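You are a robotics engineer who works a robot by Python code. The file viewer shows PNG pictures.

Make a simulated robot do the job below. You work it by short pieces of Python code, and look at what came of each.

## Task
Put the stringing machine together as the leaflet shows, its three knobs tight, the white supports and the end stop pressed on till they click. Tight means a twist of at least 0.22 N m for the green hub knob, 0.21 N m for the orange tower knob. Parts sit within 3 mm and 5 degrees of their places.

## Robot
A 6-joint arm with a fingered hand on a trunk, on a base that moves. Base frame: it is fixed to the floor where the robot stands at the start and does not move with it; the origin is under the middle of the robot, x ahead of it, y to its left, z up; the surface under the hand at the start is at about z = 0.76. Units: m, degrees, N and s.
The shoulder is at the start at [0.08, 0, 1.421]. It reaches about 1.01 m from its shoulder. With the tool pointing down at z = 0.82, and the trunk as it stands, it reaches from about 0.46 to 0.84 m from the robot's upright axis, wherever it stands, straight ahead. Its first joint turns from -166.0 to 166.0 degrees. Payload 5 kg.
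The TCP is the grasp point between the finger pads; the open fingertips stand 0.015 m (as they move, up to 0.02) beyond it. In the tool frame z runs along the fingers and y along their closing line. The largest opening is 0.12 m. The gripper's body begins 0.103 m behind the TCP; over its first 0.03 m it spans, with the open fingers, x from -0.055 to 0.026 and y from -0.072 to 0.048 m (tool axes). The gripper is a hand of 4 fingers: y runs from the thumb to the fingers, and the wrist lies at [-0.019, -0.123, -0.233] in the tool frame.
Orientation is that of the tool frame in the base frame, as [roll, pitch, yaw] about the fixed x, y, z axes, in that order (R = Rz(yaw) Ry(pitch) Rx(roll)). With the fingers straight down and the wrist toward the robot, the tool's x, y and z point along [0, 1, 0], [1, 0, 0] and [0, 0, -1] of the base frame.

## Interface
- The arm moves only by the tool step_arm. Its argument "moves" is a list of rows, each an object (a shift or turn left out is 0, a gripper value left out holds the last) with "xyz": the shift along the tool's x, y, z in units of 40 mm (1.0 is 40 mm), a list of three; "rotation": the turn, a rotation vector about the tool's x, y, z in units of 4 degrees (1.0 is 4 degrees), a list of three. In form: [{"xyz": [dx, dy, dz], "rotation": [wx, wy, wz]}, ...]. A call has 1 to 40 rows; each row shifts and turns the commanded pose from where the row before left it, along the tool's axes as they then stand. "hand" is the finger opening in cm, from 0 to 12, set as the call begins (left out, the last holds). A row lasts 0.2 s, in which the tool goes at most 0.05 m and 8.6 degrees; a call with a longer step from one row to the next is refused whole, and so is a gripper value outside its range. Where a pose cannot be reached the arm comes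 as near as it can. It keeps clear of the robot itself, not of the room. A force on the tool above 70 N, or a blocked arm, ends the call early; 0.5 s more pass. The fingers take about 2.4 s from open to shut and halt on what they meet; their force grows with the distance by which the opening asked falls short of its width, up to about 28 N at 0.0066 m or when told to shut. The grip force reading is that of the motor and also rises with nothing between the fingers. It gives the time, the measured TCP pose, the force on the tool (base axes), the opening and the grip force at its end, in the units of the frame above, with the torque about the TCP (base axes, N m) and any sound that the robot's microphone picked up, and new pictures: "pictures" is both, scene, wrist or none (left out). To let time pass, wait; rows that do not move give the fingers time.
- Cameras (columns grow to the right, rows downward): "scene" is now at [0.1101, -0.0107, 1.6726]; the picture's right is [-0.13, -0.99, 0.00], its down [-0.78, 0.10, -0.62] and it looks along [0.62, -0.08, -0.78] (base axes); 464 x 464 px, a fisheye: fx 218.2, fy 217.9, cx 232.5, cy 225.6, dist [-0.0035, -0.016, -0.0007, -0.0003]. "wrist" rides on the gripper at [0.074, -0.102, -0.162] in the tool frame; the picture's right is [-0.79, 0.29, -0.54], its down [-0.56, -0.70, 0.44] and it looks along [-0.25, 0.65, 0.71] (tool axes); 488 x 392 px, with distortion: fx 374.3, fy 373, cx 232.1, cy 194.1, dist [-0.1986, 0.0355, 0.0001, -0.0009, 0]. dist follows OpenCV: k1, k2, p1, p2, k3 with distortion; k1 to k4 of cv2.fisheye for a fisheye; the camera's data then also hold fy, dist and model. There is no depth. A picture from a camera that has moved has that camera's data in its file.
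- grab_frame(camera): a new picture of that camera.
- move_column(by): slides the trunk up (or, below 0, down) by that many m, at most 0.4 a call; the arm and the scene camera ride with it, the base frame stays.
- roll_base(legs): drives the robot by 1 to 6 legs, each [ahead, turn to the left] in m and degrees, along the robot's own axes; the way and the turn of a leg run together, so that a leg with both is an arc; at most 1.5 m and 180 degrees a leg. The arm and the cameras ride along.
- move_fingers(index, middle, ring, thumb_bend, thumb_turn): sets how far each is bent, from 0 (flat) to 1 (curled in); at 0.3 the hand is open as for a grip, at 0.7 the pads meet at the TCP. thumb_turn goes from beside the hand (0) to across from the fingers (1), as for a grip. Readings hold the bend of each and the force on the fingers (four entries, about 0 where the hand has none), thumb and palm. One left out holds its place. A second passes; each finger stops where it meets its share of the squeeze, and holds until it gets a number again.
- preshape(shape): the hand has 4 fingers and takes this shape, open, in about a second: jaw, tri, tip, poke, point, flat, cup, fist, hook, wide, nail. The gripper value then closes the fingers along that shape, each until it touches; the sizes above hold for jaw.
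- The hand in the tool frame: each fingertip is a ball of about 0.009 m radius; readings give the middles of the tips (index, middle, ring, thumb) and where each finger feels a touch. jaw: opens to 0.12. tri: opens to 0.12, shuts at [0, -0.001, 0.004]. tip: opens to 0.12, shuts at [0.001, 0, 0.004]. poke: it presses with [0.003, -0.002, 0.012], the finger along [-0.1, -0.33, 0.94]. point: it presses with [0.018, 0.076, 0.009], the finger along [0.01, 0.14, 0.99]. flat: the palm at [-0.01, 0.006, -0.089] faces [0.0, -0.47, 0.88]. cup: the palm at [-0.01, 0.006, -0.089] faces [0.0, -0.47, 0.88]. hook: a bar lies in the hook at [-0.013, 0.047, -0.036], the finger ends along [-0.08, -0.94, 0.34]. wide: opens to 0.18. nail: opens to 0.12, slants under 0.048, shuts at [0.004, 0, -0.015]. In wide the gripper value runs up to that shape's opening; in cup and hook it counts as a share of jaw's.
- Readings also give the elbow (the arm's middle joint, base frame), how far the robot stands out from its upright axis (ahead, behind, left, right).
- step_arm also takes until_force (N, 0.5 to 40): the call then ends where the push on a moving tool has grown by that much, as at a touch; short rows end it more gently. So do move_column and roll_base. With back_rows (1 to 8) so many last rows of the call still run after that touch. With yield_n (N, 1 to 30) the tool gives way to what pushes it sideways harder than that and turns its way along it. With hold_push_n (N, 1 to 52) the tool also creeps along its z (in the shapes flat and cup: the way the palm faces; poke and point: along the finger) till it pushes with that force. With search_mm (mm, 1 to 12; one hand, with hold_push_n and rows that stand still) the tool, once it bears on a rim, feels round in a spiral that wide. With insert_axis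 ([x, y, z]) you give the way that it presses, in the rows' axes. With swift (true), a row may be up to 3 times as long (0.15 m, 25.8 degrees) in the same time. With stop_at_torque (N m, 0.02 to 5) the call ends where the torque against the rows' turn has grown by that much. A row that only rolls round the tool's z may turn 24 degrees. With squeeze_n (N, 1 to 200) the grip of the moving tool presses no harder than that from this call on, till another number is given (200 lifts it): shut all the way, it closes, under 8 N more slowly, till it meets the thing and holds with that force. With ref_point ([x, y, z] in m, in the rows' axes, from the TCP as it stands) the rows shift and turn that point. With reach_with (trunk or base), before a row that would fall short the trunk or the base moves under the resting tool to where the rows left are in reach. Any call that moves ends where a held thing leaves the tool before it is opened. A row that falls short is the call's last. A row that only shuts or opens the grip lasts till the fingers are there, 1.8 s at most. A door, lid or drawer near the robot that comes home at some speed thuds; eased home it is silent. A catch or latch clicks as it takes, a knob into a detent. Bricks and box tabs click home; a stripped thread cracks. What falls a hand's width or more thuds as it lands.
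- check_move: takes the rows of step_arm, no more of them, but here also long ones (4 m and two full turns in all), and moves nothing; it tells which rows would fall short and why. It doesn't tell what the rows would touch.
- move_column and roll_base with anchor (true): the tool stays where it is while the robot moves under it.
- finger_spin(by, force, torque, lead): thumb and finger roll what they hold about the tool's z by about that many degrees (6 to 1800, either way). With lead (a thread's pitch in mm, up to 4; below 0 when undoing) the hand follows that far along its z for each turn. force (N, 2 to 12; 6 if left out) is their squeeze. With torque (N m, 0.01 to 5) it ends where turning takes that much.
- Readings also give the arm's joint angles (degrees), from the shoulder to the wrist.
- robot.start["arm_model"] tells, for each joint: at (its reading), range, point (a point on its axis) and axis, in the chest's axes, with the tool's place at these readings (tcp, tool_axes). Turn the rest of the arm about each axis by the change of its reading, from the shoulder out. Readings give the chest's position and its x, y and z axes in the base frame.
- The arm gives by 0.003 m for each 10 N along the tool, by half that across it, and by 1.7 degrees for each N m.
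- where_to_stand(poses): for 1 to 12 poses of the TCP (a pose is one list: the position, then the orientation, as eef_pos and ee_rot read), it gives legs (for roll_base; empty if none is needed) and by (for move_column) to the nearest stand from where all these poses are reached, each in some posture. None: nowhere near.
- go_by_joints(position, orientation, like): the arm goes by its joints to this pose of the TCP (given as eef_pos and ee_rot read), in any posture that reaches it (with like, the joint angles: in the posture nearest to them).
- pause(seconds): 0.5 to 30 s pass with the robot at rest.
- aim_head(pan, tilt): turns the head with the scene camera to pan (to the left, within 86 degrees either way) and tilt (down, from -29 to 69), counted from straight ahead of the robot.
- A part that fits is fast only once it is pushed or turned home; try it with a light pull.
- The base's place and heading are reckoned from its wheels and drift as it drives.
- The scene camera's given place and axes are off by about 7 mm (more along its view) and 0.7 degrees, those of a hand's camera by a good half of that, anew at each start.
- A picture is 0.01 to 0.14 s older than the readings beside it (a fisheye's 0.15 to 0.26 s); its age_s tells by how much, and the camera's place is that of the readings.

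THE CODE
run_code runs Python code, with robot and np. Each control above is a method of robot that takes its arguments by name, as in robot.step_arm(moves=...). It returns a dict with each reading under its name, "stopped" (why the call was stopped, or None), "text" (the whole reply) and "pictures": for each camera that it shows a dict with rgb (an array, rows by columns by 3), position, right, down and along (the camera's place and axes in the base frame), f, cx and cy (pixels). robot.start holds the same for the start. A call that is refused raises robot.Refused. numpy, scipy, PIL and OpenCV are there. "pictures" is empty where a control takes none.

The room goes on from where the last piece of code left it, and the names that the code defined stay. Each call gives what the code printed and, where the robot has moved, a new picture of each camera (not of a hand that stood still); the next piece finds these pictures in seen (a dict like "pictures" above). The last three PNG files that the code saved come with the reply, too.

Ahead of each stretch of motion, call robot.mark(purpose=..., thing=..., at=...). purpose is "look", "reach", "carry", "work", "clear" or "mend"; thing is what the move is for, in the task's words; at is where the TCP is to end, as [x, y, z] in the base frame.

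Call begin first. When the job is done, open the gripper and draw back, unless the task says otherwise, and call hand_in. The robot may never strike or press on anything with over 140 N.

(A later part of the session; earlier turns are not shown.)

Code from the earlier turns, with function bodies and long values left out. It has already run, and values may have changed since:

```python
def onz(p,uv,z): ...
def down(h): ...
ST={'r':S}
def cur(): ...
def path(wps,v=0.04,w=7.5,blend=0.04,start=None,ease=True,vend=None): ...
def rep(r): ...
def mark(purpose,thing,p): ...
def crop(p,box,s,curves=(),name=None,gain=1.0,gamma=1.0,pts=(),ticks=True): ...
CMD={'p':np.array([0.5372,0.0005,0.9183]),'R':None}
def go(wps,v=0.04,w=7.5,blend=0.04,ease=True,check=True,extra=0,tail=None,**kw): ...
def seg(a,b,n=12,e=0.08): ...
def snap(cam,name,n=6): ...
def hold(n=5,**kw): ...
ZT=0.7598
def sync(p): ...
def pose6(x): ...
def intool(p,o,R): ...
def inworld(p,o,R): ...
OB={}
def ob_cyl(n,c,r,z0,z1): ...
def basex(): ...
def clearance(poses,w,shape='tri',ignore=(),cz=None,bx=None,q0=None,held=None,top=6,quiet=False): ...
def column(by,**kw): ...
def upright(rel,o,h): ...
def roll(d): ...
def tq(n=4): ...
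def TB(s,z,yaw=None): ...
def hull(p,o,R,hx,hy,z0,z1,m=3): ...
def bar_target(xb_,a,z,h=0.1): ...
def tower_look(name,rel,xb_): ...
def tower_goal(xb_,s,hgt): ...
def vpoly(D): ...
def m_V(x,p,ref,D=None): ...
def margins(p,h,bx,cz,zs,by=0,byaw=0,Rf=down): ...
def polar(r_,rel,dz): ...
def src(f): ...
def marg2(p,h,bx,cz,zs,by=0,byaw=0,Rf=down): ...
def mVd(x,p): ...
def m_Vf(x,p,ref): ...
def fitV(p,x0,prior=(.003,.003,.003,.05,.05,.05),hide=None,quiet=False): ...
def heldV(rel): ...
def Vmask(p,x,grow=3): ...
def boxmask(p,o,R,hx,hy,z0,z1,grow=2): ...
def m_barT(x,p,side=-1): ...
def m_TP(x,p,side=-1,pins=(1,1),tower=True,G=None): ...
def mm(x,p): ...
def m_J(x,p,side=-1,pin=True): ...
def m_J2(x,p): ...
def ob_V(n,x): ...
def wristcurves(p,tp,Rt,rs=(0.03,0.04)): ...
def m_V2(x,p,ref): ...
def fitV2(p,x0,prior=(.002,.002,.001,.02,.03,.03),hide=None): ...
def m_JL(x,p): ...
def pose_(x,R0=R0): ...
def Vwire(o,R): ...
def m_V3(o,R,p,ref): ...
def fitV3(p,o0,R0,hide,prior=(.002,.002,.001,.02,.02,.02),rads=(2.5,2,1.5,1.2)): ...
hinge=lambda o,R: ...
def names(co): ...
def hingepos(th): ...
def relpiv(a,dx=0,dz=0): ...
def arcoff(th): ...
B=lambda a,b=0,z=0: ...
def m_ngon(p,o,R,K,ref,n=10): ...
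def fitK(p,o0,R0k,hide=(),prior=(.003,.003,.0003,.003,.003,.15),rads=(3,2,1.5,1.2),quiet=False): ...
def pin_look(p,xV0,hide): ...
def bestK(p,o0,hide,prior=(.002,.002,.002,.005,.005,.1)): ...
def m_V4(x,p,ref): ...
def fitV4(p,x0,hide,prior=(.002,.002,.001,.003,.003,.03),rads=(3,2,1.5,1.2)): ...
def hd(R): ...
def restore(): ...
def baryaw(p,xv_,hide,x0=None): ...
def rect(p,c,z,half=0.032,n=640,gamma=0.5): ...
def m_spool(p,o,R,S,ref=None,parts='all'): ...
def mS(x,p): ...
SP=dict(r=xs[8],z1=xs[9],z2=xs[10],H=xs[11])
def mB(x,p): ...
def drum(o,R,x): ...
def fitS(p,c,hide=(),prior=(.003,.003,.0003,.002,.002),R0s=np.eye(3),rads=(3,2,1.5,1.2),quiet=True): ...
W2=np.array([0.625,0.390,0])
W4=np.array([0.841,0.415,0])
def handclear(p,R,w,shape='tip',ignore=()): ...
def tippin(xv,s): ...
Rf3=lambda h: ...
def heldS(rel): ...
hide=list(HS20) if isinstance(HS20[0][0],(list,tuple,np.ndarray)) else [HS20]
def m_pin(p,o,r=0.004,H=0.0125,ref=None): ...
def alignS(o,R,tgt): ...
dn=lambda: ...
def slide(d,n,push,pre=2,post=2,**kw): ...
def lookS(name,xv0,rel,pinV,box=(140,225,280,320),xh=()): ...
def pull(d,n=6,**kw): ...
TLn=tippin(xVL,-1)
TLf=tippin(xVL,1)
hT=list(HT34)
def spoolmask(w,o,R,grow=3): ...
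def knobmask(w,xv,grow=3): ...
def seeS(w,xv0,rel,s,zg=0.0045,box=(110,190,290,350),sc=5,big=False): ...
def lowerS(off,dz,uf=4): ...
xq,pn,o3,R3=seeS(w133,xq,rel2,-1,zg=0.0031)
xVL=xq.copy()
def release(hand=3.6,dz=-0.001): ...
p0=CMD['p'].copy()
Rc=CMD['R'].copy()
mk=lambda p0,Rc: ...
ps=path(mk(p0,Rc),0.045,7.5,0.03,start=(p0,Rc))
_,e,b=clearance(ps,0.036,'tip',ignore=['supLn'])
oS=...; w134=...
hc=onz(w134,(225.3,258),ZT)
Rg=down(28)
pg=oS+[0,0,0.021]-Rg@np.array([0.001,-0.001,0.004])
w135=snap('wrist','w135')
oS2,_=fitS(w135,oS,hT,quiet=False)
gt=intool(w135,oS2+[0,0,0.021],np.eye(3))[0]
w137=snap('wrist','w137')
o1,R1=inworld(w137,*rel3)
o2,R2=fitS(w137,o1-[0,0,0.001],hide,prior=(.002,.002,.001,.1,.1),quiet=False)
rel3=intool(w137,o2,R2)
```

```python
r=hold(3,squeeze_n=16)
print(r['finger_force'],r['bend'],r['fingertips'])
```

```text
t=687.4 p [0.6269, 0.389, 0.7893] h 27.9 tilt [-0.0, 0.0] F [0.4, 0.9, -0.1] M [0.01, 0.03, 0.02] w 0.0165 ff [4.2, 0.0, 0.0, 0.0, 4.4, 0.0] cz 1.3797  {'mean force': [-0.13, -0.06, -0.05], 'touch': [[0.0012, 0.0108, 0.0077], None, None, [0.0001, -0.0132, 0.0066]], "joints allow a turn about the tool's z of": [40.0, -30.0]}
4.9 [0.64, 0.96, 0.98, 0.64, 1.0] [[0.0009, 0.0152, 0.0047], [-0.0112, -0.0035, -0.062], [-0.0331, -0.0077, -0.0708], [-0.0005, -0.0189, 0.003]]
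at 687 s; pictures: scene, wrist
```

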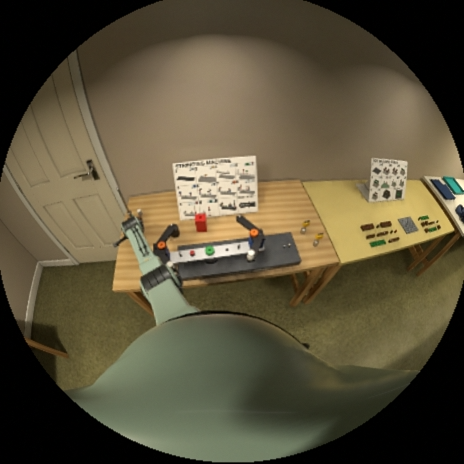

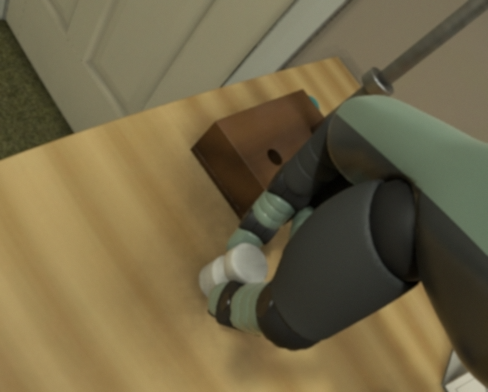

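```python
TLf=tippin(xVL,1);TLf[2]=0.9245;print(TLf)
tg=upright(rel3,TLf+[0,0,0.029],18)
wps=[(CMD['p']+[0,0,0.04],CMD['R']),(np.array([0.615,0.33,0.94]),upright(rel3,TLn,24)[1]),(np.array([0.598,0.24,0.987]),tg[1]),tg]
ps=path(wps,0.035,7.5,0.035,start=(CMD['p'],CMD['R']));print(len(ps))
_,e,b=clearance(ps[2:],0.016,'tip',held=heldS(rel3))
if min(v[0] for v in b.values())>0.008:
    r=go(wps,0.035,7.5,0.035,extra=1)
    w138=snap('wrist','w138');sync(w138)
    xq,pn,o3,R3=seeS(w138,xVL,rel3,1,zg=0.0025,big=True)
```

```text
[0.59220128 0.1756979  0.9245    ]
12
ik err 0.0000 elbow x 0.29 q [-13.0, 26.0, 100.0, 4.0, -88.0, -4.0] min margin 27 step 8 | VLp1-HELD 13mm@9, VLw1-HELD 27mm@9, holder-HELD 62mm@0, knobL-thumb 74mm@7, VLc-thumb 75mm@8, table-HELD 78mm@0
t=690.2 p [0.5924, 0.1753, 0.9764] h 18.0 tilt [1.8, -1.5] F [-0.2, -0.3, 0.2] M [-0.01, 0.0, 0.01] w 0.0165 ff [3.9, 0.0, 0.0, 0.0, 4.2, 0.0] cz 1.3797  {'touch': [[0.0006, 0.0098, 0.009], None, None, [0.0003, -0.0117, 0.0066]], "joints allow a turn about the tool's z of": [90.0, -130.0]}
   read-cmd mm [-1.2, -0.5, -1.0] deg [0.02, 0.07, 0.05]
V [0.4883 0.2244 0.9126] [  0.    -0.41 -87.12] inner hole [0.4889 0.2109 0.9234]
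pin [0.5909 0.1768 0.9245] spool-pin [ 0.1 -1.3 28.1] axis [0.007 0.003 1.   ] groove [ 0.6 -1.8  2.5] raw [ 0.7 -2.   2.2]
at 690 s; pictures: scene, wrist, b.png
```

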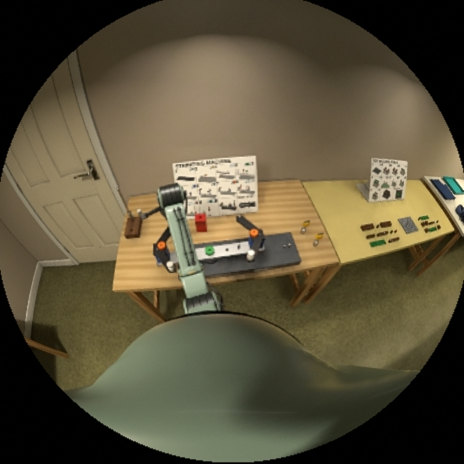

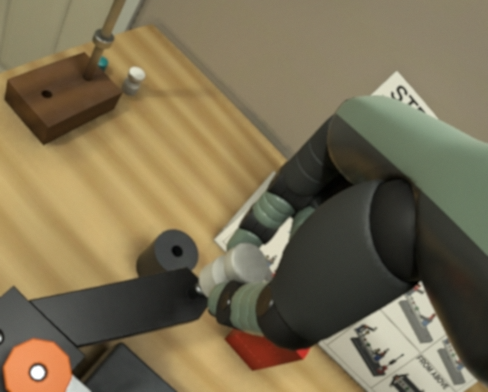

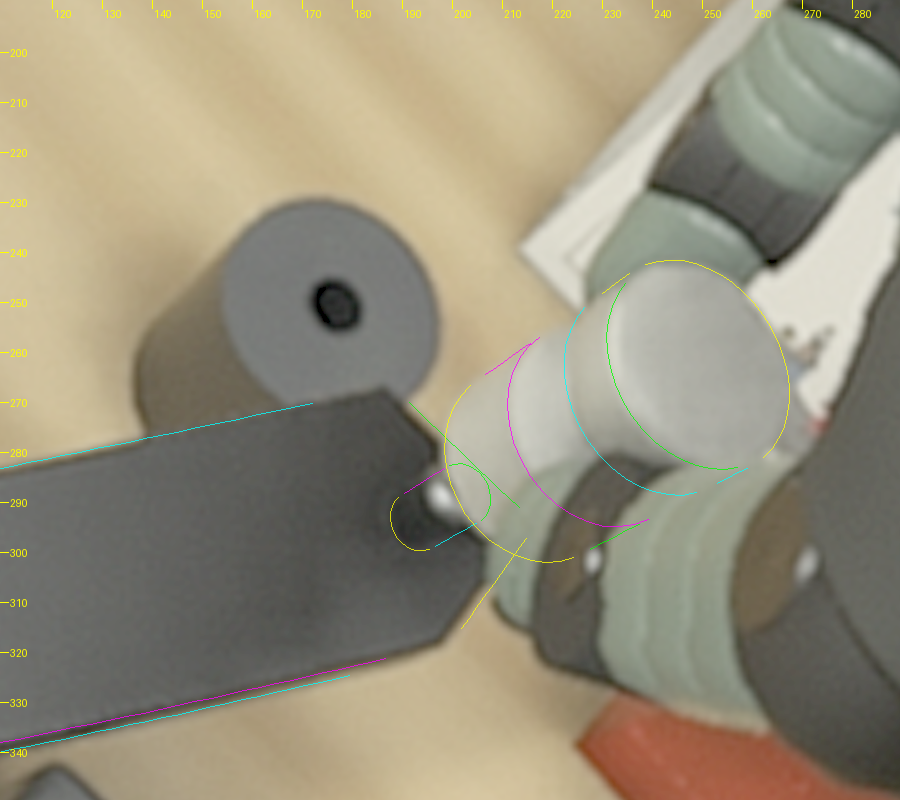

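```python
crop(w138,(172,262,222,322),15,curves=m_pin(w138,pn,r=0.0037,H=0.0115)+m_V4(xq,w138,pose6(xq)),name='c.png',gamma=0.45)
crop(w138,(0,250,230,392),4,curves=m_V4(xq,w138,pose6(xq)),name='a.png',gamma=0.6)
```

```text
at 690 s; pictures: c.png, a.png
```

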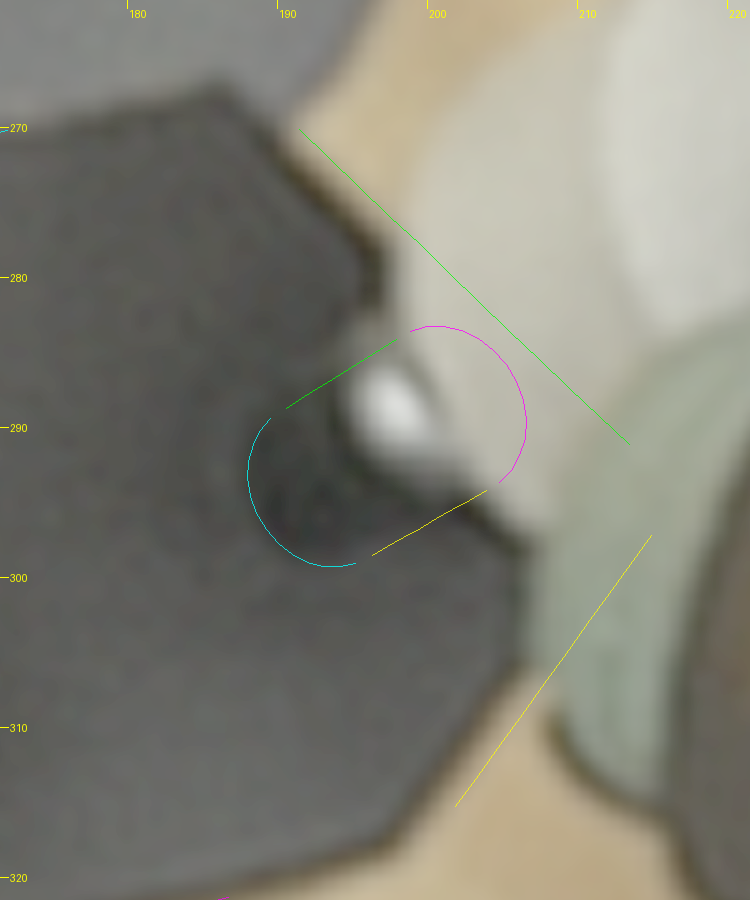

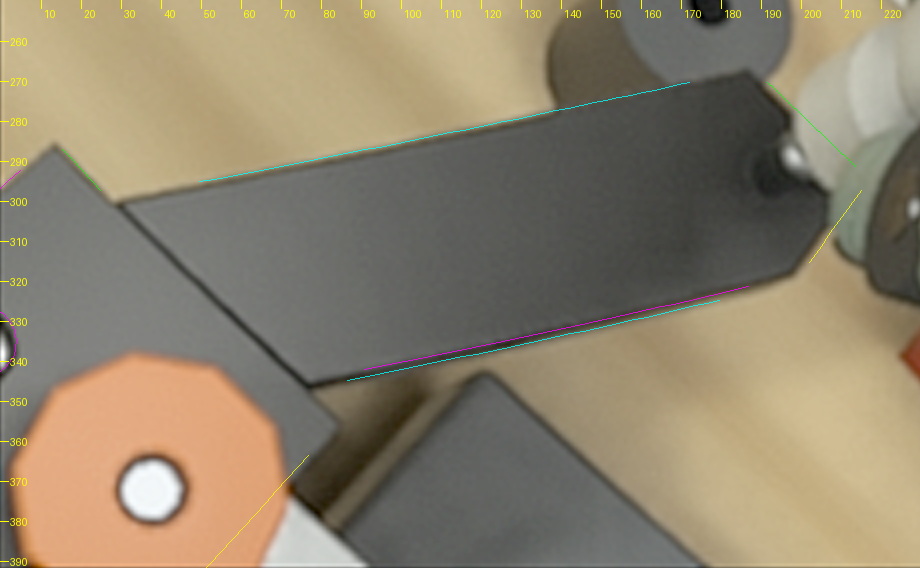

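```python
xq,pn,o3,R3=seeS(w138,xq,rel3,1,zg=0.0028)
rel3=intool(w138,o3,R3);cor=np.array([-0.0011,0.0007,0])
sync(w138)
tg=alignS(o3,R3,pn+cor+[0,0,0.0185])
r=go([tg],v=0.008,extra=1)
w139=snap('wrist','w139')
xq,pn,o3,R3=seeS(w139,xq,rel3,1,zg=0.0028,box=(150,220,280,335),sc=7)
print(((o3-pn-cor)*1e3).round(1))
```

```text
V [0.4883 0.2244 0.9129] [ 2.000e-02 -3.900e-01 -8.707e+01] inner hole [0.4889 0.2108 0.9236]
pin [0.591  0.1768 0.9245] spool-pin [ 0.2 -1.3 27.8] axis [0.006 0.002 1.   ] groove [ 0.4 -1.6  2.8] raw [ 0.8 -2.   2.2]
t=691.3 p [0.5928, 0.1772, 0.9675] h 18.0 tilt [1.7, -2.0] F [-0.4, -0.7, 0.0] M [0.02, 0.01, 0.01] w 0.0165 ff [3.8, 0.1, 0.0, 0.0, 4.2, 0.0] cz 1.3797  {'touch': [[0.001, 0.0092, 0.0073], None, None, [0.0001, -0.0115, 0.0061]], "joints allow a turn about the tool's z of": [90.0, -130.0]}
   read-cmd mm [1.3, -0.3, 0.6] deg [-0.23, -0.06, 0.05]
V [0.4884 0.2244 0.9129] [ 5.000e-02 -4.300e-01 -8.707e+01] inner hole [0.489  0.2108 0.9237]
pin [0.5912 0.1768 0.9245] spool-pin [-0.4  0.7 18.7] axis [ 0.001 -0.003  1.   ] groove [ 0.5 -1.6  2.8] raw [ 0.8 -2.1  2.1]
[ 0.7  0.  18.7]
at 691 s; pictures: scene, wrist, b.png
```

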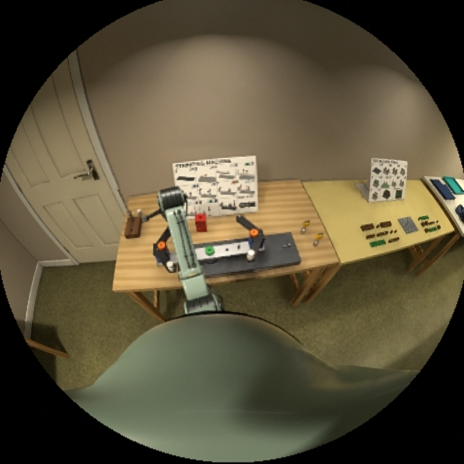

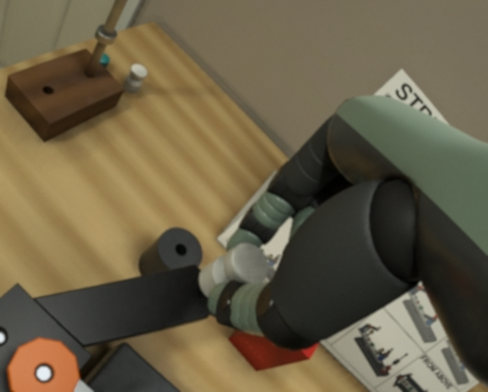

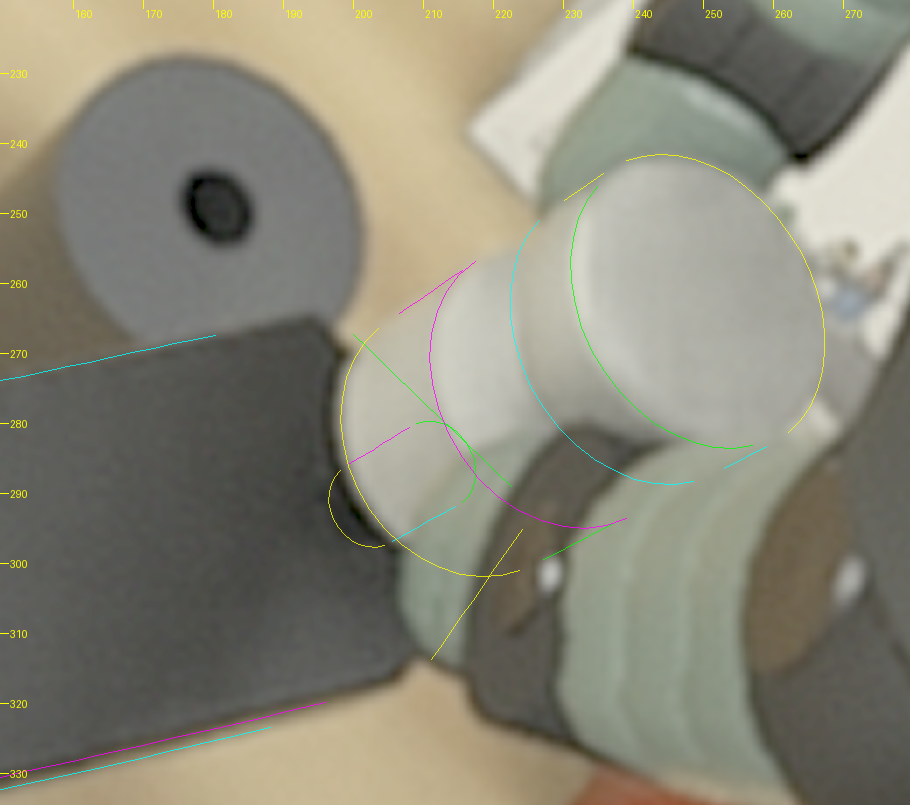

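```python
r=lowerS([0.0009,0.0],0.020,uf=3)
w140=snap('wrist','w140')
xq,pn,o3,R3=seeS(w140,xq,rel3,1,zg=0.0028,box=(150,220,280,335),sc=7)
print(((o3-pn-cor)*1e3).round(1))
```

```text
t=693.5 p [0.5909, 0.1781, 0.9503] h 18.0 tilt [1.7, -2.0] F [0.4, 0.0, 1.8] M [-0.0, 0.01, 0.04] w 0.017 ff [4.6, 0.0, 0.1, 0.0, 4.4, 0.0] cz 1.3797 STOP:stopped in row 7: the force on the tool changed by as much as was asked; the commanded pose now lies on the row's line, as far along as the tool got {'touch': [[0.0007, 0.0108, 0.0087], None, None, [0.0008, -0.012, 0.0069]], "joints allow a turn about the tool's z of": [100.0, -120.0], 'stopped in row 7': "the force on the tool changed by as much as was asked; the commanded pose now lies on the row's line, as far along as the tool got"}
V [0.488  0.2244 0.9131] [ 4.000e-02 -4.700e-01 -8.701e+01] inner hole [0.4887 0.2108 0.9238]
pin [0.5911 0.1769 0.9245] spool-pin [-1.7  1.4  1.7] axis [-0.006  0.     1.   ] groove [ 0.7 -1.4  2.8] raw [ 0.9 -1.7  2.3]
[-0.6  0.7  1.7]
at 693 s; pictures: scene, wrist, b.png
```

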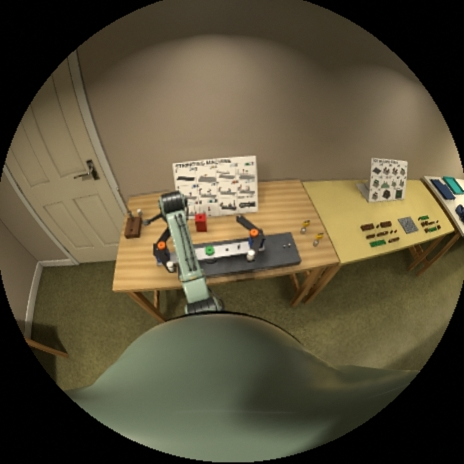

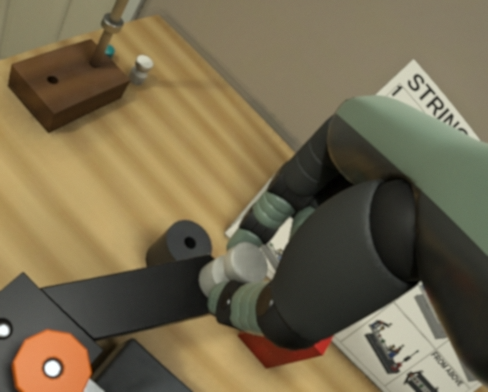

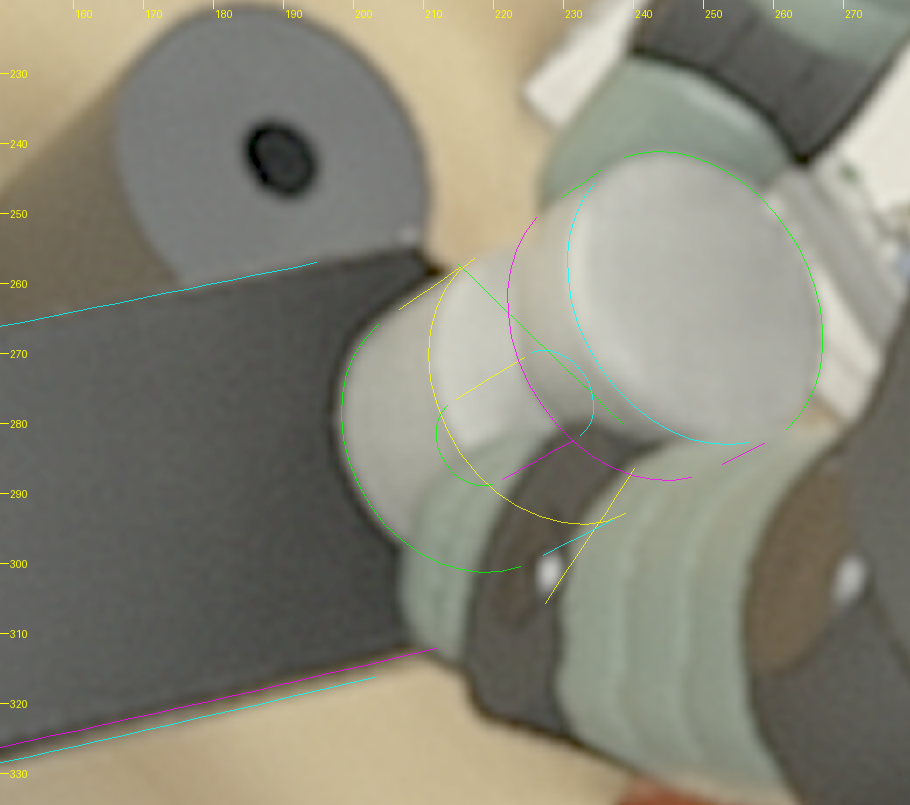

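```python
mark('work','white support',CMD['p'])
r=hold(6,hold_push_n=10,insert_axis=dn(),squeeze_n=15)
if 'snap' in str(r.get('heard')):
    r=pull(0.007,5)
w141=snap('wrist','w141')
xq,pn,o3,R3=seeS(w141,xq,rel3,1,zg=0.0028,box=(150,220,280,335),sc=7)
```

```text
t=694.8 p [0.5906, 0.1784, 0.9488] h 17.9 tilt [1.7, -2.4] F [-0.2, 0.4, 9.8] M [0.0, 0.06, 0.0] w 0.0177 ff [7.7, 0.0, 0.0, 0.0, 7.9, 0.1] cz 1.3805  {'mean force': [-0.27, 0.08, 7.34], 'touch': [[0.0007, 0.0115, 0.0082], None, None, [-0.0001, -0.0137, 0.0071]], "joints allow a turn about the tool's z of": [100.0, -120.0]}
V [0.4881 0.2238 0.9132] [ 4.000e-02 -4.900e-01 -8.704e+01] inner hole [0.4887 0.2102 0.9239]
pin [0.5911 0.1762 0.9245] spool-pin [-0.7  1.3  0.2] axis [-0.014  0.001  1.   ] groove [ 0.2 -0.8  2.8] raw [ 0.7 -1.6  1.7]
at 695 s; pictures: scene, wrist, b.png
```

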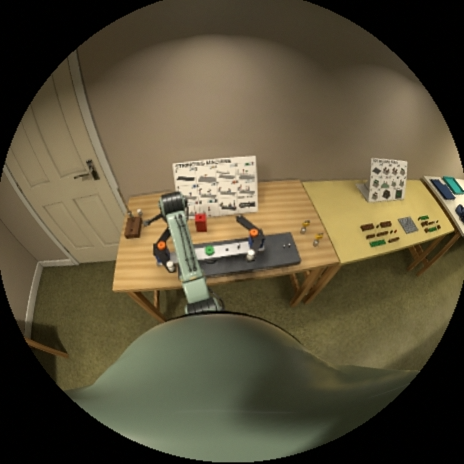

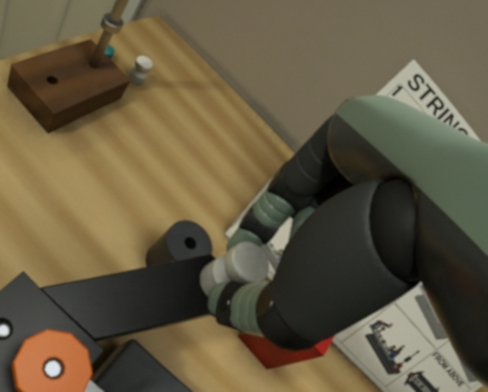

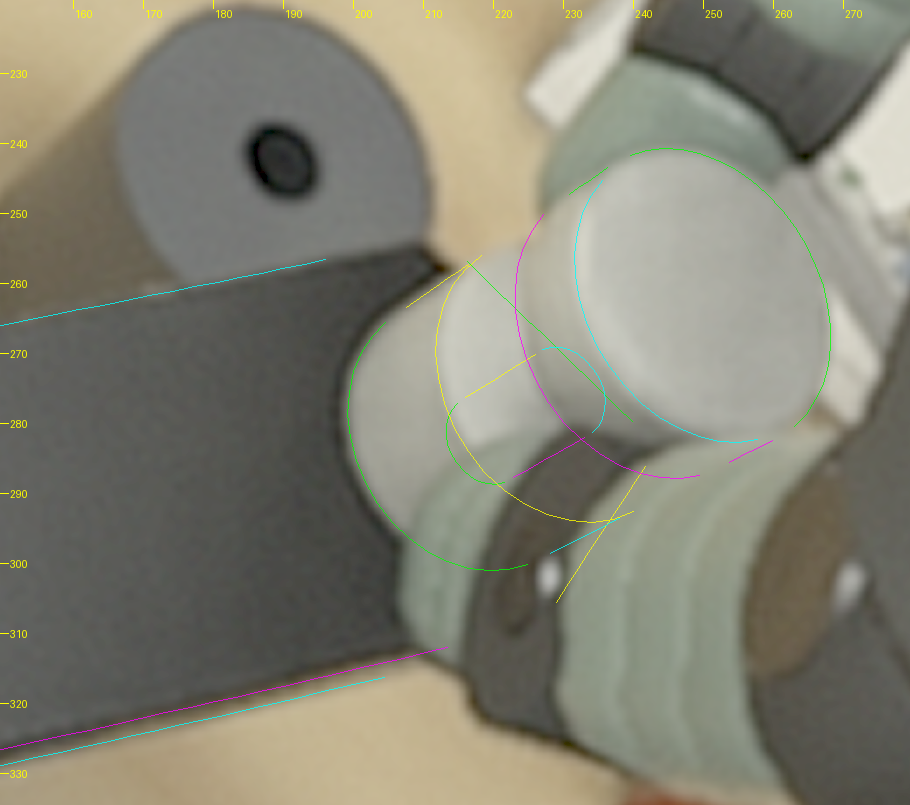

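```python
r=hold(5,hold_push_n=15,insert_axis=dn())
if 'snap' in str(r.get('heard')):
    r=pull(0.010,6)
w142=snap('wrist','w142')
xq,pn,o3,R3=seeS(w142,xq,rel3,1,zg=0.0028,box=(150,220,280,335),sc=7)
```

```text
t=696.0 p [0.5912, 0.1777, 0.9476] h 18.0 tilt [1.8, -2.6] F [-0.4, -0.4, 13.6] M [0.0, 0.04, -0.03] w 0.0183 ff [8.8, 0.0, 0.0, 0.1, 9.9, 0.1] cz 1.3798  {'mean force': [-0.78, 0.12, 11.86], 'touch': [[0.0006, 0.0113, 0.0084], None, None, [0.0001, -0.0134, 0.0063]], "joints allow a turn about the tool's z of": [100.0, -120.0], 'heard': 'snap'}
t=697.7 p [0.5911, 0.1778, 0.9488] h 17.9 tilt [1.6, -2.1] F [1.0, -0.2, 2.7] M [-0.03, 0.01, -0.01] w 0.0174 ff [4.9, 0.0, 0.0, 0.1, 4.6, 0.1] cz 1.3791  {'mean force': [0.12, -0.22, 1.79], 'touch': [[0.0007, 0.0113, 0.0085], None, None, [0.0006, -0.013, 0.0085]], "joints allow a turn about the tool's z of": [100.0, -120.0]}
V [0.4882 0.2239 0.9134] [ 3.000e-02 -5.300e-01 -8.704e+01] inner hole [0.4888 0.2103 0.9241]
pin [0.5915 0.1763 0.9245] spool-pin [-1.4  1.5  0.6] axis [-0.006  0.     1.   ] groove [ 0.6 -1.3  2.8] raw [ 0.8 -1.6  2.3]
at 698 s; pictures: scene, wrist, b.png
```

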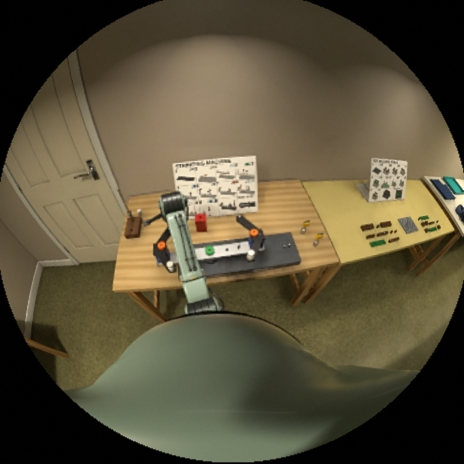

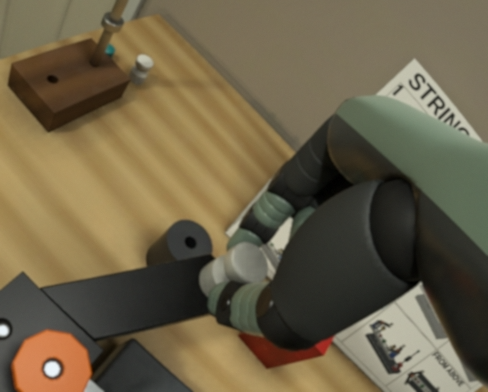

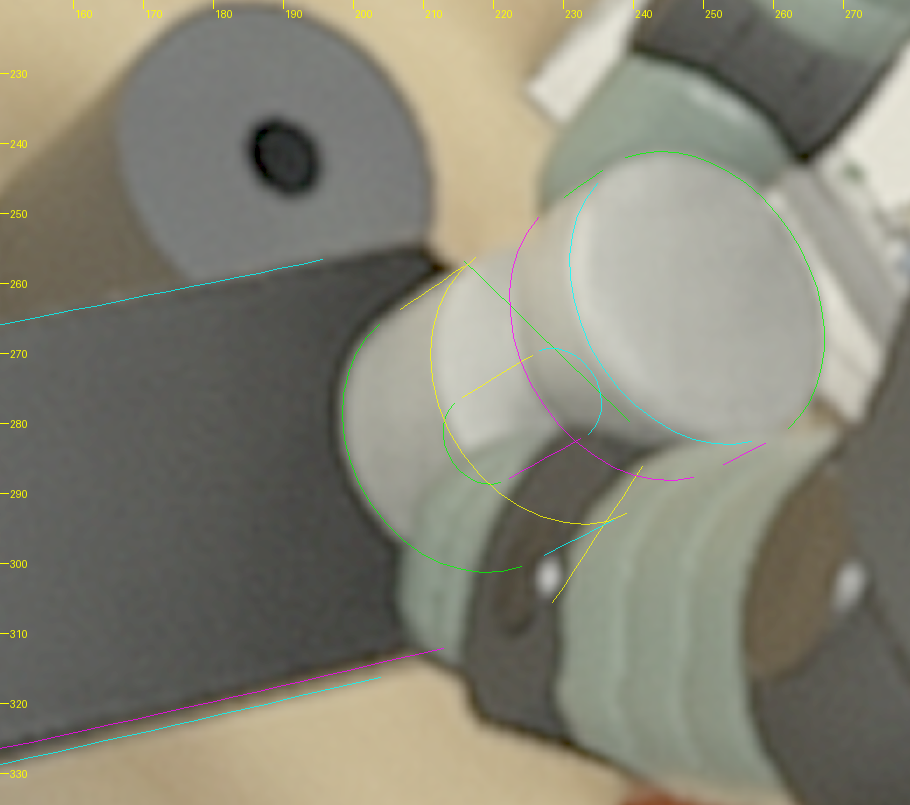

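```python
r=pull(0.005,4)
w143=snap('wrist','w143')
xq,pn,o3,R3=seeS(w143,xq,rel3,1,zg=0.0035,box=(150,220,280,335),sc=7)
```

```text
t=699.4 p [0.5919, 0.1765, 0.9497] h 17.9 tilt [1.5, -1.9] F [-0.6, 0.5, -5.8] M [-0.0, 0.01, -0.01] w 0.0142 ff [10.4, 0.0, 0.1, 0.0, 10.0, 0.2] cz 1.3798  {'mean force': [0.0, 0.13, -5.37], 'touch': [[0.0011, 0.0099, 0.0033], None, None, [0.0014, -0.0119, -0.0003]], "joints allow a turn about the tool's z of": [100.0, -120.0]}
V [0.4886 0.2233 0.9134] [ 6.000e-02 -5.600e-01 -8.707e+01] inner hole [0.4892 0.2097 0.9241]
pin [0.5918 0.1756 0.9245] spool-pin [-2.2  1.7  1.2] axis [-0.     0.002  1.   ] groove [ 1.4 -2.4  3.5] raw [ 1.3 -2.3  3.7]
at 699 s; pictures: scene, wrist, b.png
```

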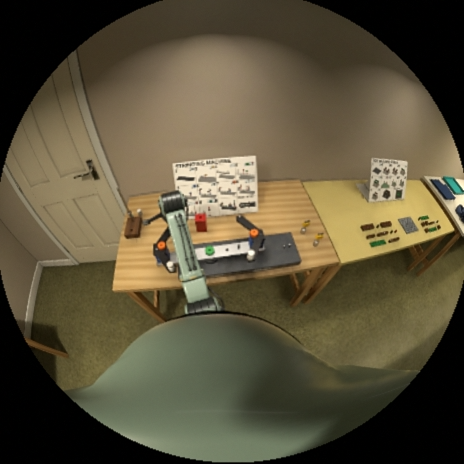

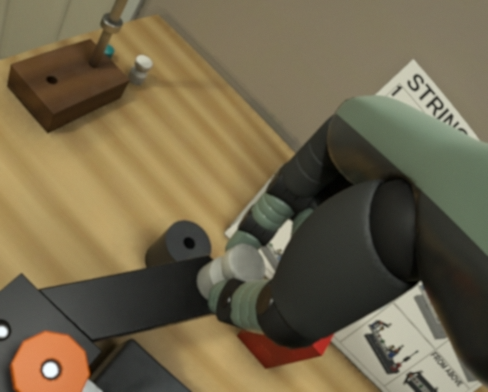

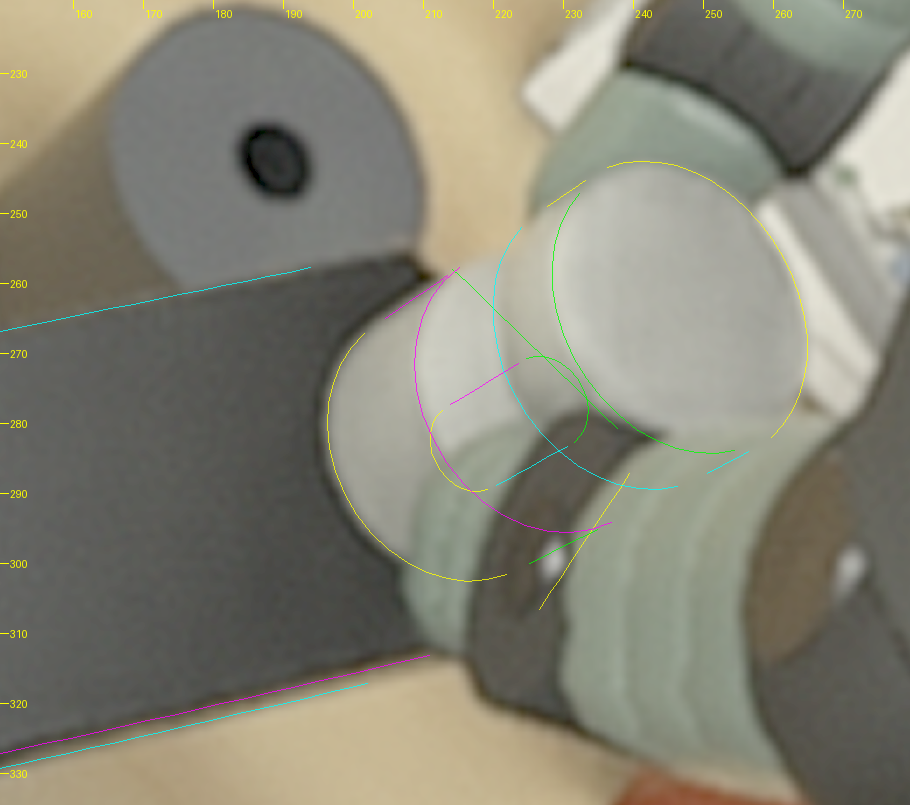

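```python
ob_cyl('supLf',o3[:2],0.012,0.9245,0.9595)
for w in (w138,w140,w143):
    o,_=fitS(w,[*W4[:2],ZT],[],prior=(.006,.006,.0003,.002,.002),rads=(5,3,2,1.5,1.2));print(o)
crop(w143,(0,0,200,140),5,curves=m_spool(w143,o,np.eye(3),SP)+[seg(np.array([0.767,0.4354,0.795]),np.array([0.767,0.4354,1.0]),10,0)],name='a.png')
W4=o.copy();ob_cyl('white4',W4[:2],0.012,ZT,ZT+0.035)
print(OB['rod'],OB['collar'],OB['stop'],OB['leaflet'],OB['postL'],OB['postR'])
for h in (-40,-30,-20,-10,0,10,20,60,70,80):
    p=np.array([*W4[:2],0.785]);c=handclear(p,down(h),0.036,'tip',ignore=['table','white4'])[:2]
    print(h,[(round(a*1e3),b,n) for a,b,n in c],[marg2([*W4[:2],0],h,bx_,cz_,[0.785,0.84])[0] for bx_,cz_ in ((0.04,1.30),(0.04,1.25),(0.08,1.38),(0.08,1.32),(0.08,1.28),(0.12,1.38),(0.12,1.32))])
```

```text
[0.83918993 0.41586874 0.75979686]
[0.83870266 0.41641046 0.75979462]
[0.83912857 0.41443659 0.75979085]
('c', array([0.76701597, 0.43542413]), 0.006, 0.79, 1.03) ('c', array([0.76701597, 0.43542413]), 0.012, 0.855, 0.865) ('c', array([0.82 , 0.463]), 0.01, 0.76, 0.78) ('b', array([ 0.851     , -0.035     ,  0.88990381]), array([0.005, 0.215, 0.152]), array([[ 0.86568775, -0.02792164,  0.49980506],
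       [ 0.02418085,  0.99961012,  0.01396082],
       [-0.5       ,  0.        ,  0.8660254 ]])) ('c', array([0.49709029, 0.14855823]), 0.0045, 0.84, 0.87) ('c', array([ 0.50494298, -0.10131841]), 0.0045, 0.84, 0.87)
-40 [(-32, 'rod', 'wrist'), (4, 'collar', 'thumb')] ['  --   ', '  --   ', '  --   ', '  --   ', '  --   ', '  --   ', '  --   ']
-30 [(-36, 'rod', 'wrist'), (-1, 'collar', 'thumb')] ['  --   ', '  --   ', '  --   ', '  --   ', '  --   ', '  --   ', '  --   ']
-20 [(-30, 'rod', 'wrist'), (-3, 'collar', 'thumb')] ['  --   ', '  --   ', '  --   ', '  --   ', '  --   ', '  --   ', 'm28(j2)']
-10 [(-20, 'rod', 'wrist'), (-2, 'collar', 'thumb')] ['  --   ', '  --   ', '  --   ', '  --   ', 'm28(j2)', '  --   ', 'm39(j2)']
0 [(-9, 'rod', 'wrist'), (2, 'holder', 'thumb')] ['  --   ', '  --   ', '  --   ', 'm23(j2)', 'm37(j2)', 'm26(j2)', 'm44(j4)']
10 [(2, 'holder', 'thumb'), (2, 'rod', 'wrist')] ['  --   ', 'm24(j2)', '  --   ', 'm30(j2)', 'm41(j2)', 'm32(j2)', 'm47(j4)']
20 [(3, 'holder', 'thumb'), (11, 'rod', 'palm')] ['  --   ', 'm27(j2)', '  --   ', 'm33(j2)', 'm43(j2)', 'm35(j2)', 'm49(j4)']
60 [(18, 'holder', 'thumb'), (21, 'stop', 'finger')] ['  --   ', '  --   ', '  --   ', '  --   ', 'm19(j2)', '  --   ', 'm37(j2)']
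70 [(16, 'stop', 'finger'), (24, 'holder', 'thumb')] ['  --   ', '  --   ', '  --   ', '  --   ', '  --   ', '  --   ', 'm24(j2)']
80 [(12, 'stop', 'finger'), (29, 'holder', 'thumb')] ['  --   ', '  --   ', '  --   ', '  --   ', '  --   ', '  --   ', '  --   ']
at 699 s; pictures: a.png
```

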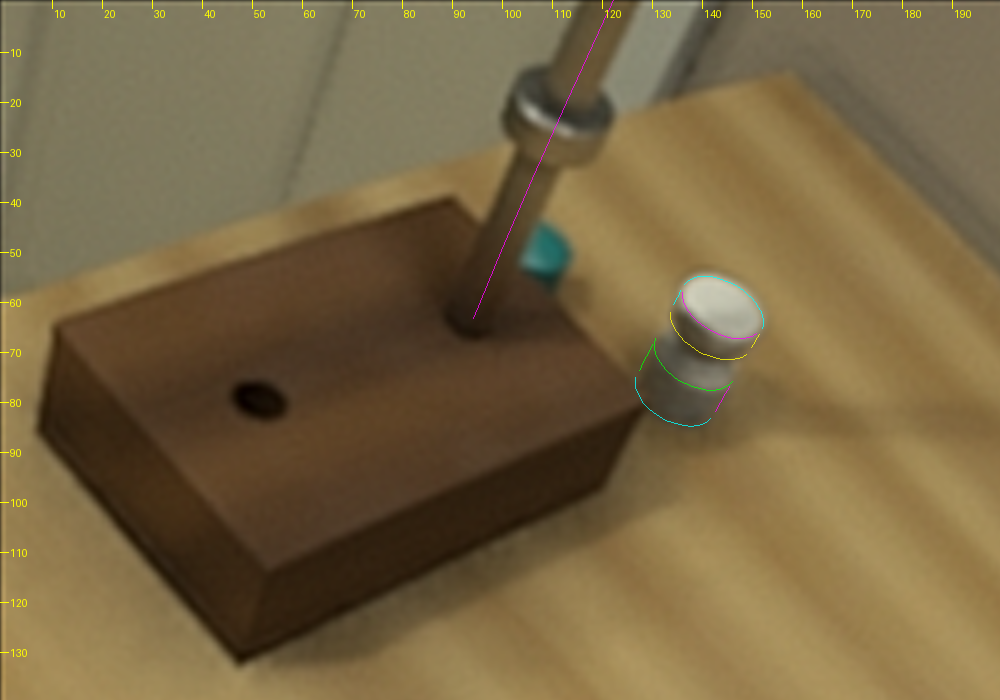

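```python
for h in (30,35,40,45,50,55):
    p=np.array([*W4[:2],0.785]);c=handclear(p,down(h),0.034,'tip',ignore=['table','white4'])[:3]
    print(h,[(round(a*1e3),b,n) for a,b,n in c],[marg2([*W4[:2],0],h,bx_,cz_,[0.785,0.84])[0] for bx_,cz_ in ((0.04,1.25),(0.04,1.22),(0.06,1.28),(0.06,1.25),(0.08,1.32),(0.08,1.28),(0.10,1.32),(0.12,1.35))])
print()
for bx_ in (0.0,0.04,0.06,0.08,0.10):
    for cz_ in (1.28,1.32,1.38,1.44):
        print(bx_,cz_,'TRf',marg2([0.607,-0.116,0],-10,bx_,cz_,[0.95,0.985])[0],'postL',marg2([0.497,0.149,0],2,bx_,cz_,[0.92,0.97])[0],'postR',marg2([0.505,-0.101,0],2,bx_,cz_,[0.92,0.97])[0],'C1',marg2([0.613,-0.45,0],0,bx_,cz_,[0.83,0.9])[0],'C2',marg2([0.533,-0.497,0],5,bx_,cz_,[0.83,0.9])[0])
```

```text
30 [(6, 'holder', 'thumb'), (19, 'rod', 'palm'), (22, 'collar', 'thumb')] ['m25(j2)', 'm33(j2)', 'm31(j2)', 'm39(j2)', 'm32(j2)', 'm42(j2)', 'm42(j2)', 'm43(j2)']
35 [(7, 'holder', 'thumb'), (24, 'rod', 'palm'), (26, 'collar', 'thumb')] ['m22(j2)', 'm31(j2)', 'm29(j2)', 'm37(j2)', 'm30(j2)', 'm41(j2)', 'm41(j2)', 'm43(j2)']
40 [(9, 'holder', 'thumb'), (28, 'rod', 'palm'), (30, 'collar', 'thumb')] ['m15(j2)', 'm28(j2)', 'm26(j2)', 'm35(j2)', 'm27(j2)', 'm39(j2)', 'm40(j2)', 'm41(j2)']
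45 [(11, 'holder', 'thumb'), (28, 'stop', 'finger'), (31, 'rod', 'palm')] ['  --   ', 'm23(j2)', 'm21(j2)', 'm32(j2)', 'm23(j2)', 'm37(j2)', 'm37(j2)', 'm39(j2)']
50 [(13, 'holder', 'thumb'), (26, 'stop', 'finger'), (34, 'rod', 'palm')] ['  --   ', '  --   ', '  --   ', 'm27(j2)', '  --   ', 'm33(j2)', 'm34(j2)', 'm36(j2)']
55 [(16, 'holder', 'thumb'), (24, 'stop', 'finger'), (36, 'rod', 'palm')] ['  --   ', '  --   ', '  --   ', 'm19(j2)', '  --   ', 'm28(j2)', 'm29(j2)', 'm32(j2)']

0.0 1.28 TRf m 0(j4) postL   --    postR   --    C1 m24(j4) C2 m17(j4)
0.0 1.32 TRf m 6(j4) postL m 1(j4) postR m 1(j4) C1 m28(j4) C2 m22(j4)
0.0 1.38 TRf m16(j4) postL m12(j4) postR m12(j4) C1 m36(j4) C2 m29(j4)
0.0 1.44 TRf m26(j4) postL m18(j2) postR m20(j2) C1 m38(j2) C2 m37(j4)
0.04 1.28 TRf   --    postL   --    postR   --    C1 m19(j4) C2 m14(j4)
0.04 1.32 TRf m 3(j4) postL   --    postR   --    C1 m24(j4) C2 m18(j4)
0.04 1.38 TRf m14(j4) postL m 7(j2) postR m 8(j2) C1 m31(j4) C2 m25(j4)
0.04 1.44 TRf m24(j4) postL m13(j2) postR m14(j2) C1 m40(j4) C2 m33(j4)
0.06 1.28 TRf   --    postL   --    postR   --    C1 m17(j4) C2 m12(j4)
0.06 1.32 TRf m 2(j4) postL   --    postR   --    C1 m22(j4) C2 m16(j4)
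0.06 1.38 TRf m13(j4) postL m 4(j2) postR m 5(j2) C1 m29(j4) C2 m23(j4)
0.06 1.44 TRf m23(j2) postL m11(j2) postR m12(j2) C1 m37(j4) C2 m31(j4)
0.08 1.28 TRf   --    postL   --    postR   --    C1 m16(j4) C2 m10(j4)
0.08 1.32 TRf m 0(j4) postL   --    postR   --    C1 m20(j4) C2 m14(j4)
0.08 1.38 TRf m12(j4) postL m 2(j2) postR m 3(j2) C1 m28(j4) C2 m21(j4)
0.08 1.44 TRf m20(j2) postL m 9(j2) postR m 9(j2) C1 m35(j4) C2 m29(j4)
0.1 1.28 TRf   --    postL   --    postR   --    C1 m14(j4) C2 m 8(j4)
0.1 1.32 TRf   --    postL   --    postR   --    C1 m18(j4) C2 m13(j4)
0.1 1.38 TRf m11(j4) postL   --    postR m 1(j2) C1 m26(j4) C2 m20(j4)
0.1 1.44 TRf m17(j2) postL m 7(j2) postR m 7(j2) C1 m34(j4) C2 m27(j4)
at 699 s; pictures: none, as the robot has not moved
```

```python
p0=CMD['p'].copy();Rc=CMD['R'].copy();bx=basex();cz=ST['r']['chest position'][2]
DX=0.04-bx;DZ=1.235-cz;print(DX,DZ)
pre=np.array([W4[0]-DX,0.345,0.845-DZ]);Rg=down(42)
mk=lambda p0,Rc:[(p0+[0,0,0.045],Rc),(pre,Rg)]
ps=path(mk(p0,Rc),0.045,7.5,0.03,start=(p0,Rc));print(len(ps),pre)
q,e,b=clearance(ps,0.036,'tip',ignore=['supLf'])
for k in (0.33,0.66,1): q,e,b=clearance([(pre+[DX*k,0,0],Rg)],0.036,'tip',bx=bx+DX*k,q0=q,top=3)
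for k in (0.5,1): q,e,b=clearance([(pre+[DX,0,DZ*k],Rg)],0.036,'tip',bx=bx+DX,cz=cz+DZ*k,q0=q,top=3)
pa=pre+[DX,0,DZ]
ps=path([(np.array([*W4[:2],0.83]),Rg),(np.array([*W4[:2],0.785]),Rg)],0.02,start=(pa,Rg),blend=0.005)
q,e,b=clearance(ps,0.036,'tip',bx=bx+DX,cz=cz+DZ,q0=q,ignore=['white4','table'])
```

```text
0.1419677289422688 -0.14479999999999982
8 [0.69716084 0.345      0.9898    ]
ik err 0.0000 elbow x 0.28 q [-21.0, 53.0, 52.0, 13.0, -71.0, -21.0] min margin 26 step 11 | VLp1-thumb 20mm@0, VLw1-thumb 27mm@0, rod-finger 49mm@7, VLc-thumb 63mm@0, knobL-thumb 66mm@0, towerL-thumb 67mm@0
ik err 0.0000 elbow x 0.41 q [-21.0, 53.0, 52.0, 13.0, -71.0, -21.0] min margin 44 step 0 | rod-finger 36mm@0, collar-finger 125mm@0, supLn-arm 158mm@0
ik err 0.0000 elbow x 0.41 q [-21.0, 53.0, 52.0, 13.0, -71.0, -21.0] min margin 44 step 0 | rod-finger 58mm@0, collar-finger 131mm@0, wall-palm 154mm@0
ik err 0.0000 elbow x 0.41 q [-21.0, 53.0, 52.0, 13.0, -71.0, -21.0] min margin 44 step 0 | rod-finger 95mm@0, wall-palm 106mm@0, leaflet-curled 140mm@0
ik err 0.0000 elbow x 0.41 q [-21.0, 53.0, 52.0, 13.0, -71.0, -21.0] min margin 44 step 0 | rod-palm 81mm@0, supLn-arm 92mm@0, collar-finger 105mm@0
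ik err 0.0000 elbow x 0.41 q [-21.0, 53.0, 52.0, 13.0, -71.0, -21.0] min margin 44 step 0 | supLn-arm 30mm@0, supLf-arm 34mm@0, knobL-arm 48mm@0
ik err 0.0000 elbow x 0.41 q [-26.0, 63.0, 23.0, 12.0, -50.0, -20.0] min margin 21 step 5 | holder-thumb 9mm@7, rod-palm 29mm@7, stop-finger 30mm@7, supLn-arm 31mm@0, collar-thumb 31mm@7, supLf-arm 35mm@0
at 699 s; pictures: none, as the robot has not moved
```

```python
DX=0.06-bx;DZ=1.27-cz
pre=np.array([W4[0]-DX,0.345,0.86-DZ]);Rg=down(42)
ps=path(mk(p0,Rc),0.045,7.5,0.03,start=(p0,Rc));print(len(ps),pre)
q,e,b=clearance(ps,0.036,'tip',ignore=['supLf'])
for k in (0.33,0.66,1): q,e,b=clearance([(pre+[DX*k,0,0],Rg)],0.036,'tip',bx=bx+DX*k,q0=q,top=3)
pa=pre+[DX,0,DZ]
ps=path([(np.array([*W4[:2],0.83]),Rg),(np.array([*W4[:2],0.785]),Rg)],0.02,start=(pa,Rg),blend=0.005)
q,e,b=clearance(ps,0.036,'tip',bx=bx+DX,cz=cz+DZ,q0=q,ignore=['white4','table'])
assert e<5e-4
mark('clear','white support',p0+[0,0,0.045])
release(dz=-0.004)
mark('reach','white support',[*W4[:2],0.785])
r=go(mk(CMD['p'].copy(),CMD['R'].copy()),0.045,7.5,0.03)
r=roll(DX)
r=column(DZ)
```

```text
8 [0.67716084 0.345      0.9698    ]
ik err 0.0000 elbow x 0.28 q [-22.0, 49.0, 58.0, 13.0, -72.0, -20.0] min margin 26 step 10 | VLp1-thumb 20mm@0, VLw1-thumb 27mm@0, VLc-thumb 62mm@0, rod-finger 63mm@7, knobL-thumb 66mm@0, towerL-thumb 66mm@0
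ik err 0.0000 elbow x 0.39 q [-22.0, 49.0, 58.0, 13.0, -72.0, -20.0] min margin 43 step 0 | rod-finger 36mm@0, collar-finger 108mm@0, supLn-arm 135mm@0
ik err 0.0000 elbow x 0.39 q [-22.0, 49.0, 58.0, 13.0, -72.0, -20.0] min margin 43 step 0 | rod-finger 51mm@0, collar-finger 112mm@0, supLn-arm 129mm@0
ik err 0.0000 elbow x 0.39 q [-22.0, 49.0, 58.0, 13.0, -72.0, -20.0] min margin 43 step 0 | rod-finger 90mm@0, wall-palm 106mm@0, leaflet-palm 135mm@0
ik err 0.0000 elbow x 0.39 q [-27.0, 56.0, 30.0, 11.0, -51.0, -19.0] min margin 28 step 5 | holder-thumb 9mm@8, rod-palm 29mm@8, stop-finger 30mm@8, collar-thumb 31mm@8, supLn-arm 39mm@0, supLf-arm 45mm@0
t=700.5 p [0.5904, 0.1766, 0.949] h 18.0 tilt [1.5, -2.1] F [-0.3, -0.4, -0.7] M [0.03, -0.02, 0.03] w 0.0351 ff [0.1, 0.0, 0.1, 0.1, 0.0, 0.0] cz 1.3788  {'mean force': [0.55, 0.12, 0.06], "joints allow a turn about the tool's z of": [100.0, -120.0]}
t=702.7 p [0.6782, 0.3459, 0.9707] h 42.2 tilt [0.1, -0.1] F [-0.2, -0.3, -0.5] M [0.02, -0.04, -0.04] w 0.0371 ff [0.0, 0.0, 0.1, 0.0, 0.0, 0.0] cz 1.3788  {"joints allow a turn about the tool's z of": [80.0, -30.0]}
   read-cmd mm [1.0, 0.9, 0.9] deg [0.13, -0.15, 0.17]
t=704.3 p [0.8375, 0.3487, 0.9716] h 42.3 tilt [0.1, -0.1] F [-0.1, 0.3, 0.3] M [-0.02, -0.03, -0.02] w 0.0371 ff [0.1, 0.0, 0.0, 0.0, 0.0, 0.0] cz 1.3787  
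base [0.0573 0.002  1.3787] [0.3587, 0.2947, -26.1]
t=706.1 p [0.8402, 0.3501, 0.8614] h 42.2 tilt [0.1, -0.1] F [0.4, 0.1, 0.7] M [0.0, 0.01, -0.02] w 0.0371 ff [0.0, 0.0, 0.0, 0.0, 0.1, 0.0] cz 1.2707  
   read-cmd mm [2.8, 1.4, -0.4]
at 706 s; pictures: scene, wrist
```

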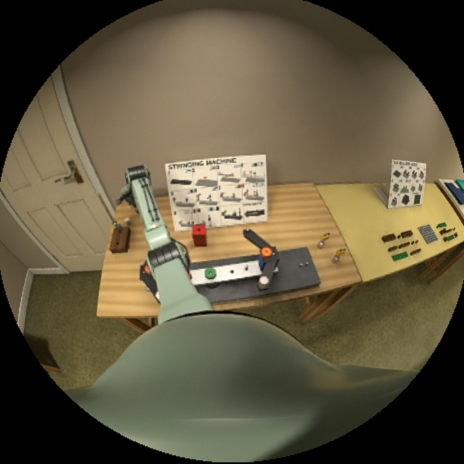

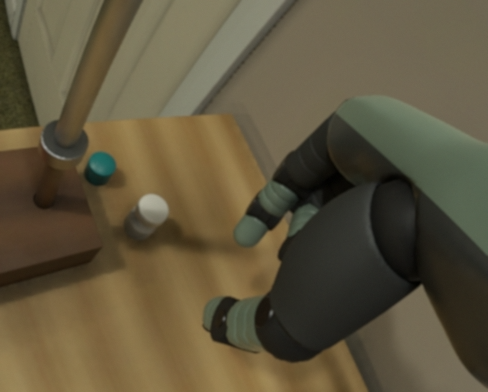

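```python
w144=snap('wrist','w144');sync(w144)
oS,_=fitS(w144,[*W4[:2],ZT],hT,prior=(.006,.006,.0003,.002,.002),rads=(6,4,3,2,1.5,1.2),quiet=False);print(oS)
print('holder corner top',onz(w144,(101,247),0.795),'rod foot',onz(w144,(44.5,199),0.795),'stop top',onz(w144,(101.5,164),0.777))
crop(w144,(20,110,200,290),5,curves=m_spool(w144,oS,np.eye(3),SP),name='a.png')
s144=snap('scene','s144')
```

```text
fit [0.0019, 0.0025, -0.0002, -0.0007, -0.0008] sd(e-3) [0.17, 0.11, 0.27, 1.82, 1.84] n 117 med px 0.13
[0.84106065 0.41693549 0.75961124]
holder corner top [0.79350979 0.39757485 0.795     ] rod foot [0.76683487 0.43727325 0.795     ] stop top [0.82111957 0.46712192 0.777     ]
at 706 s; pictures: a.png
```

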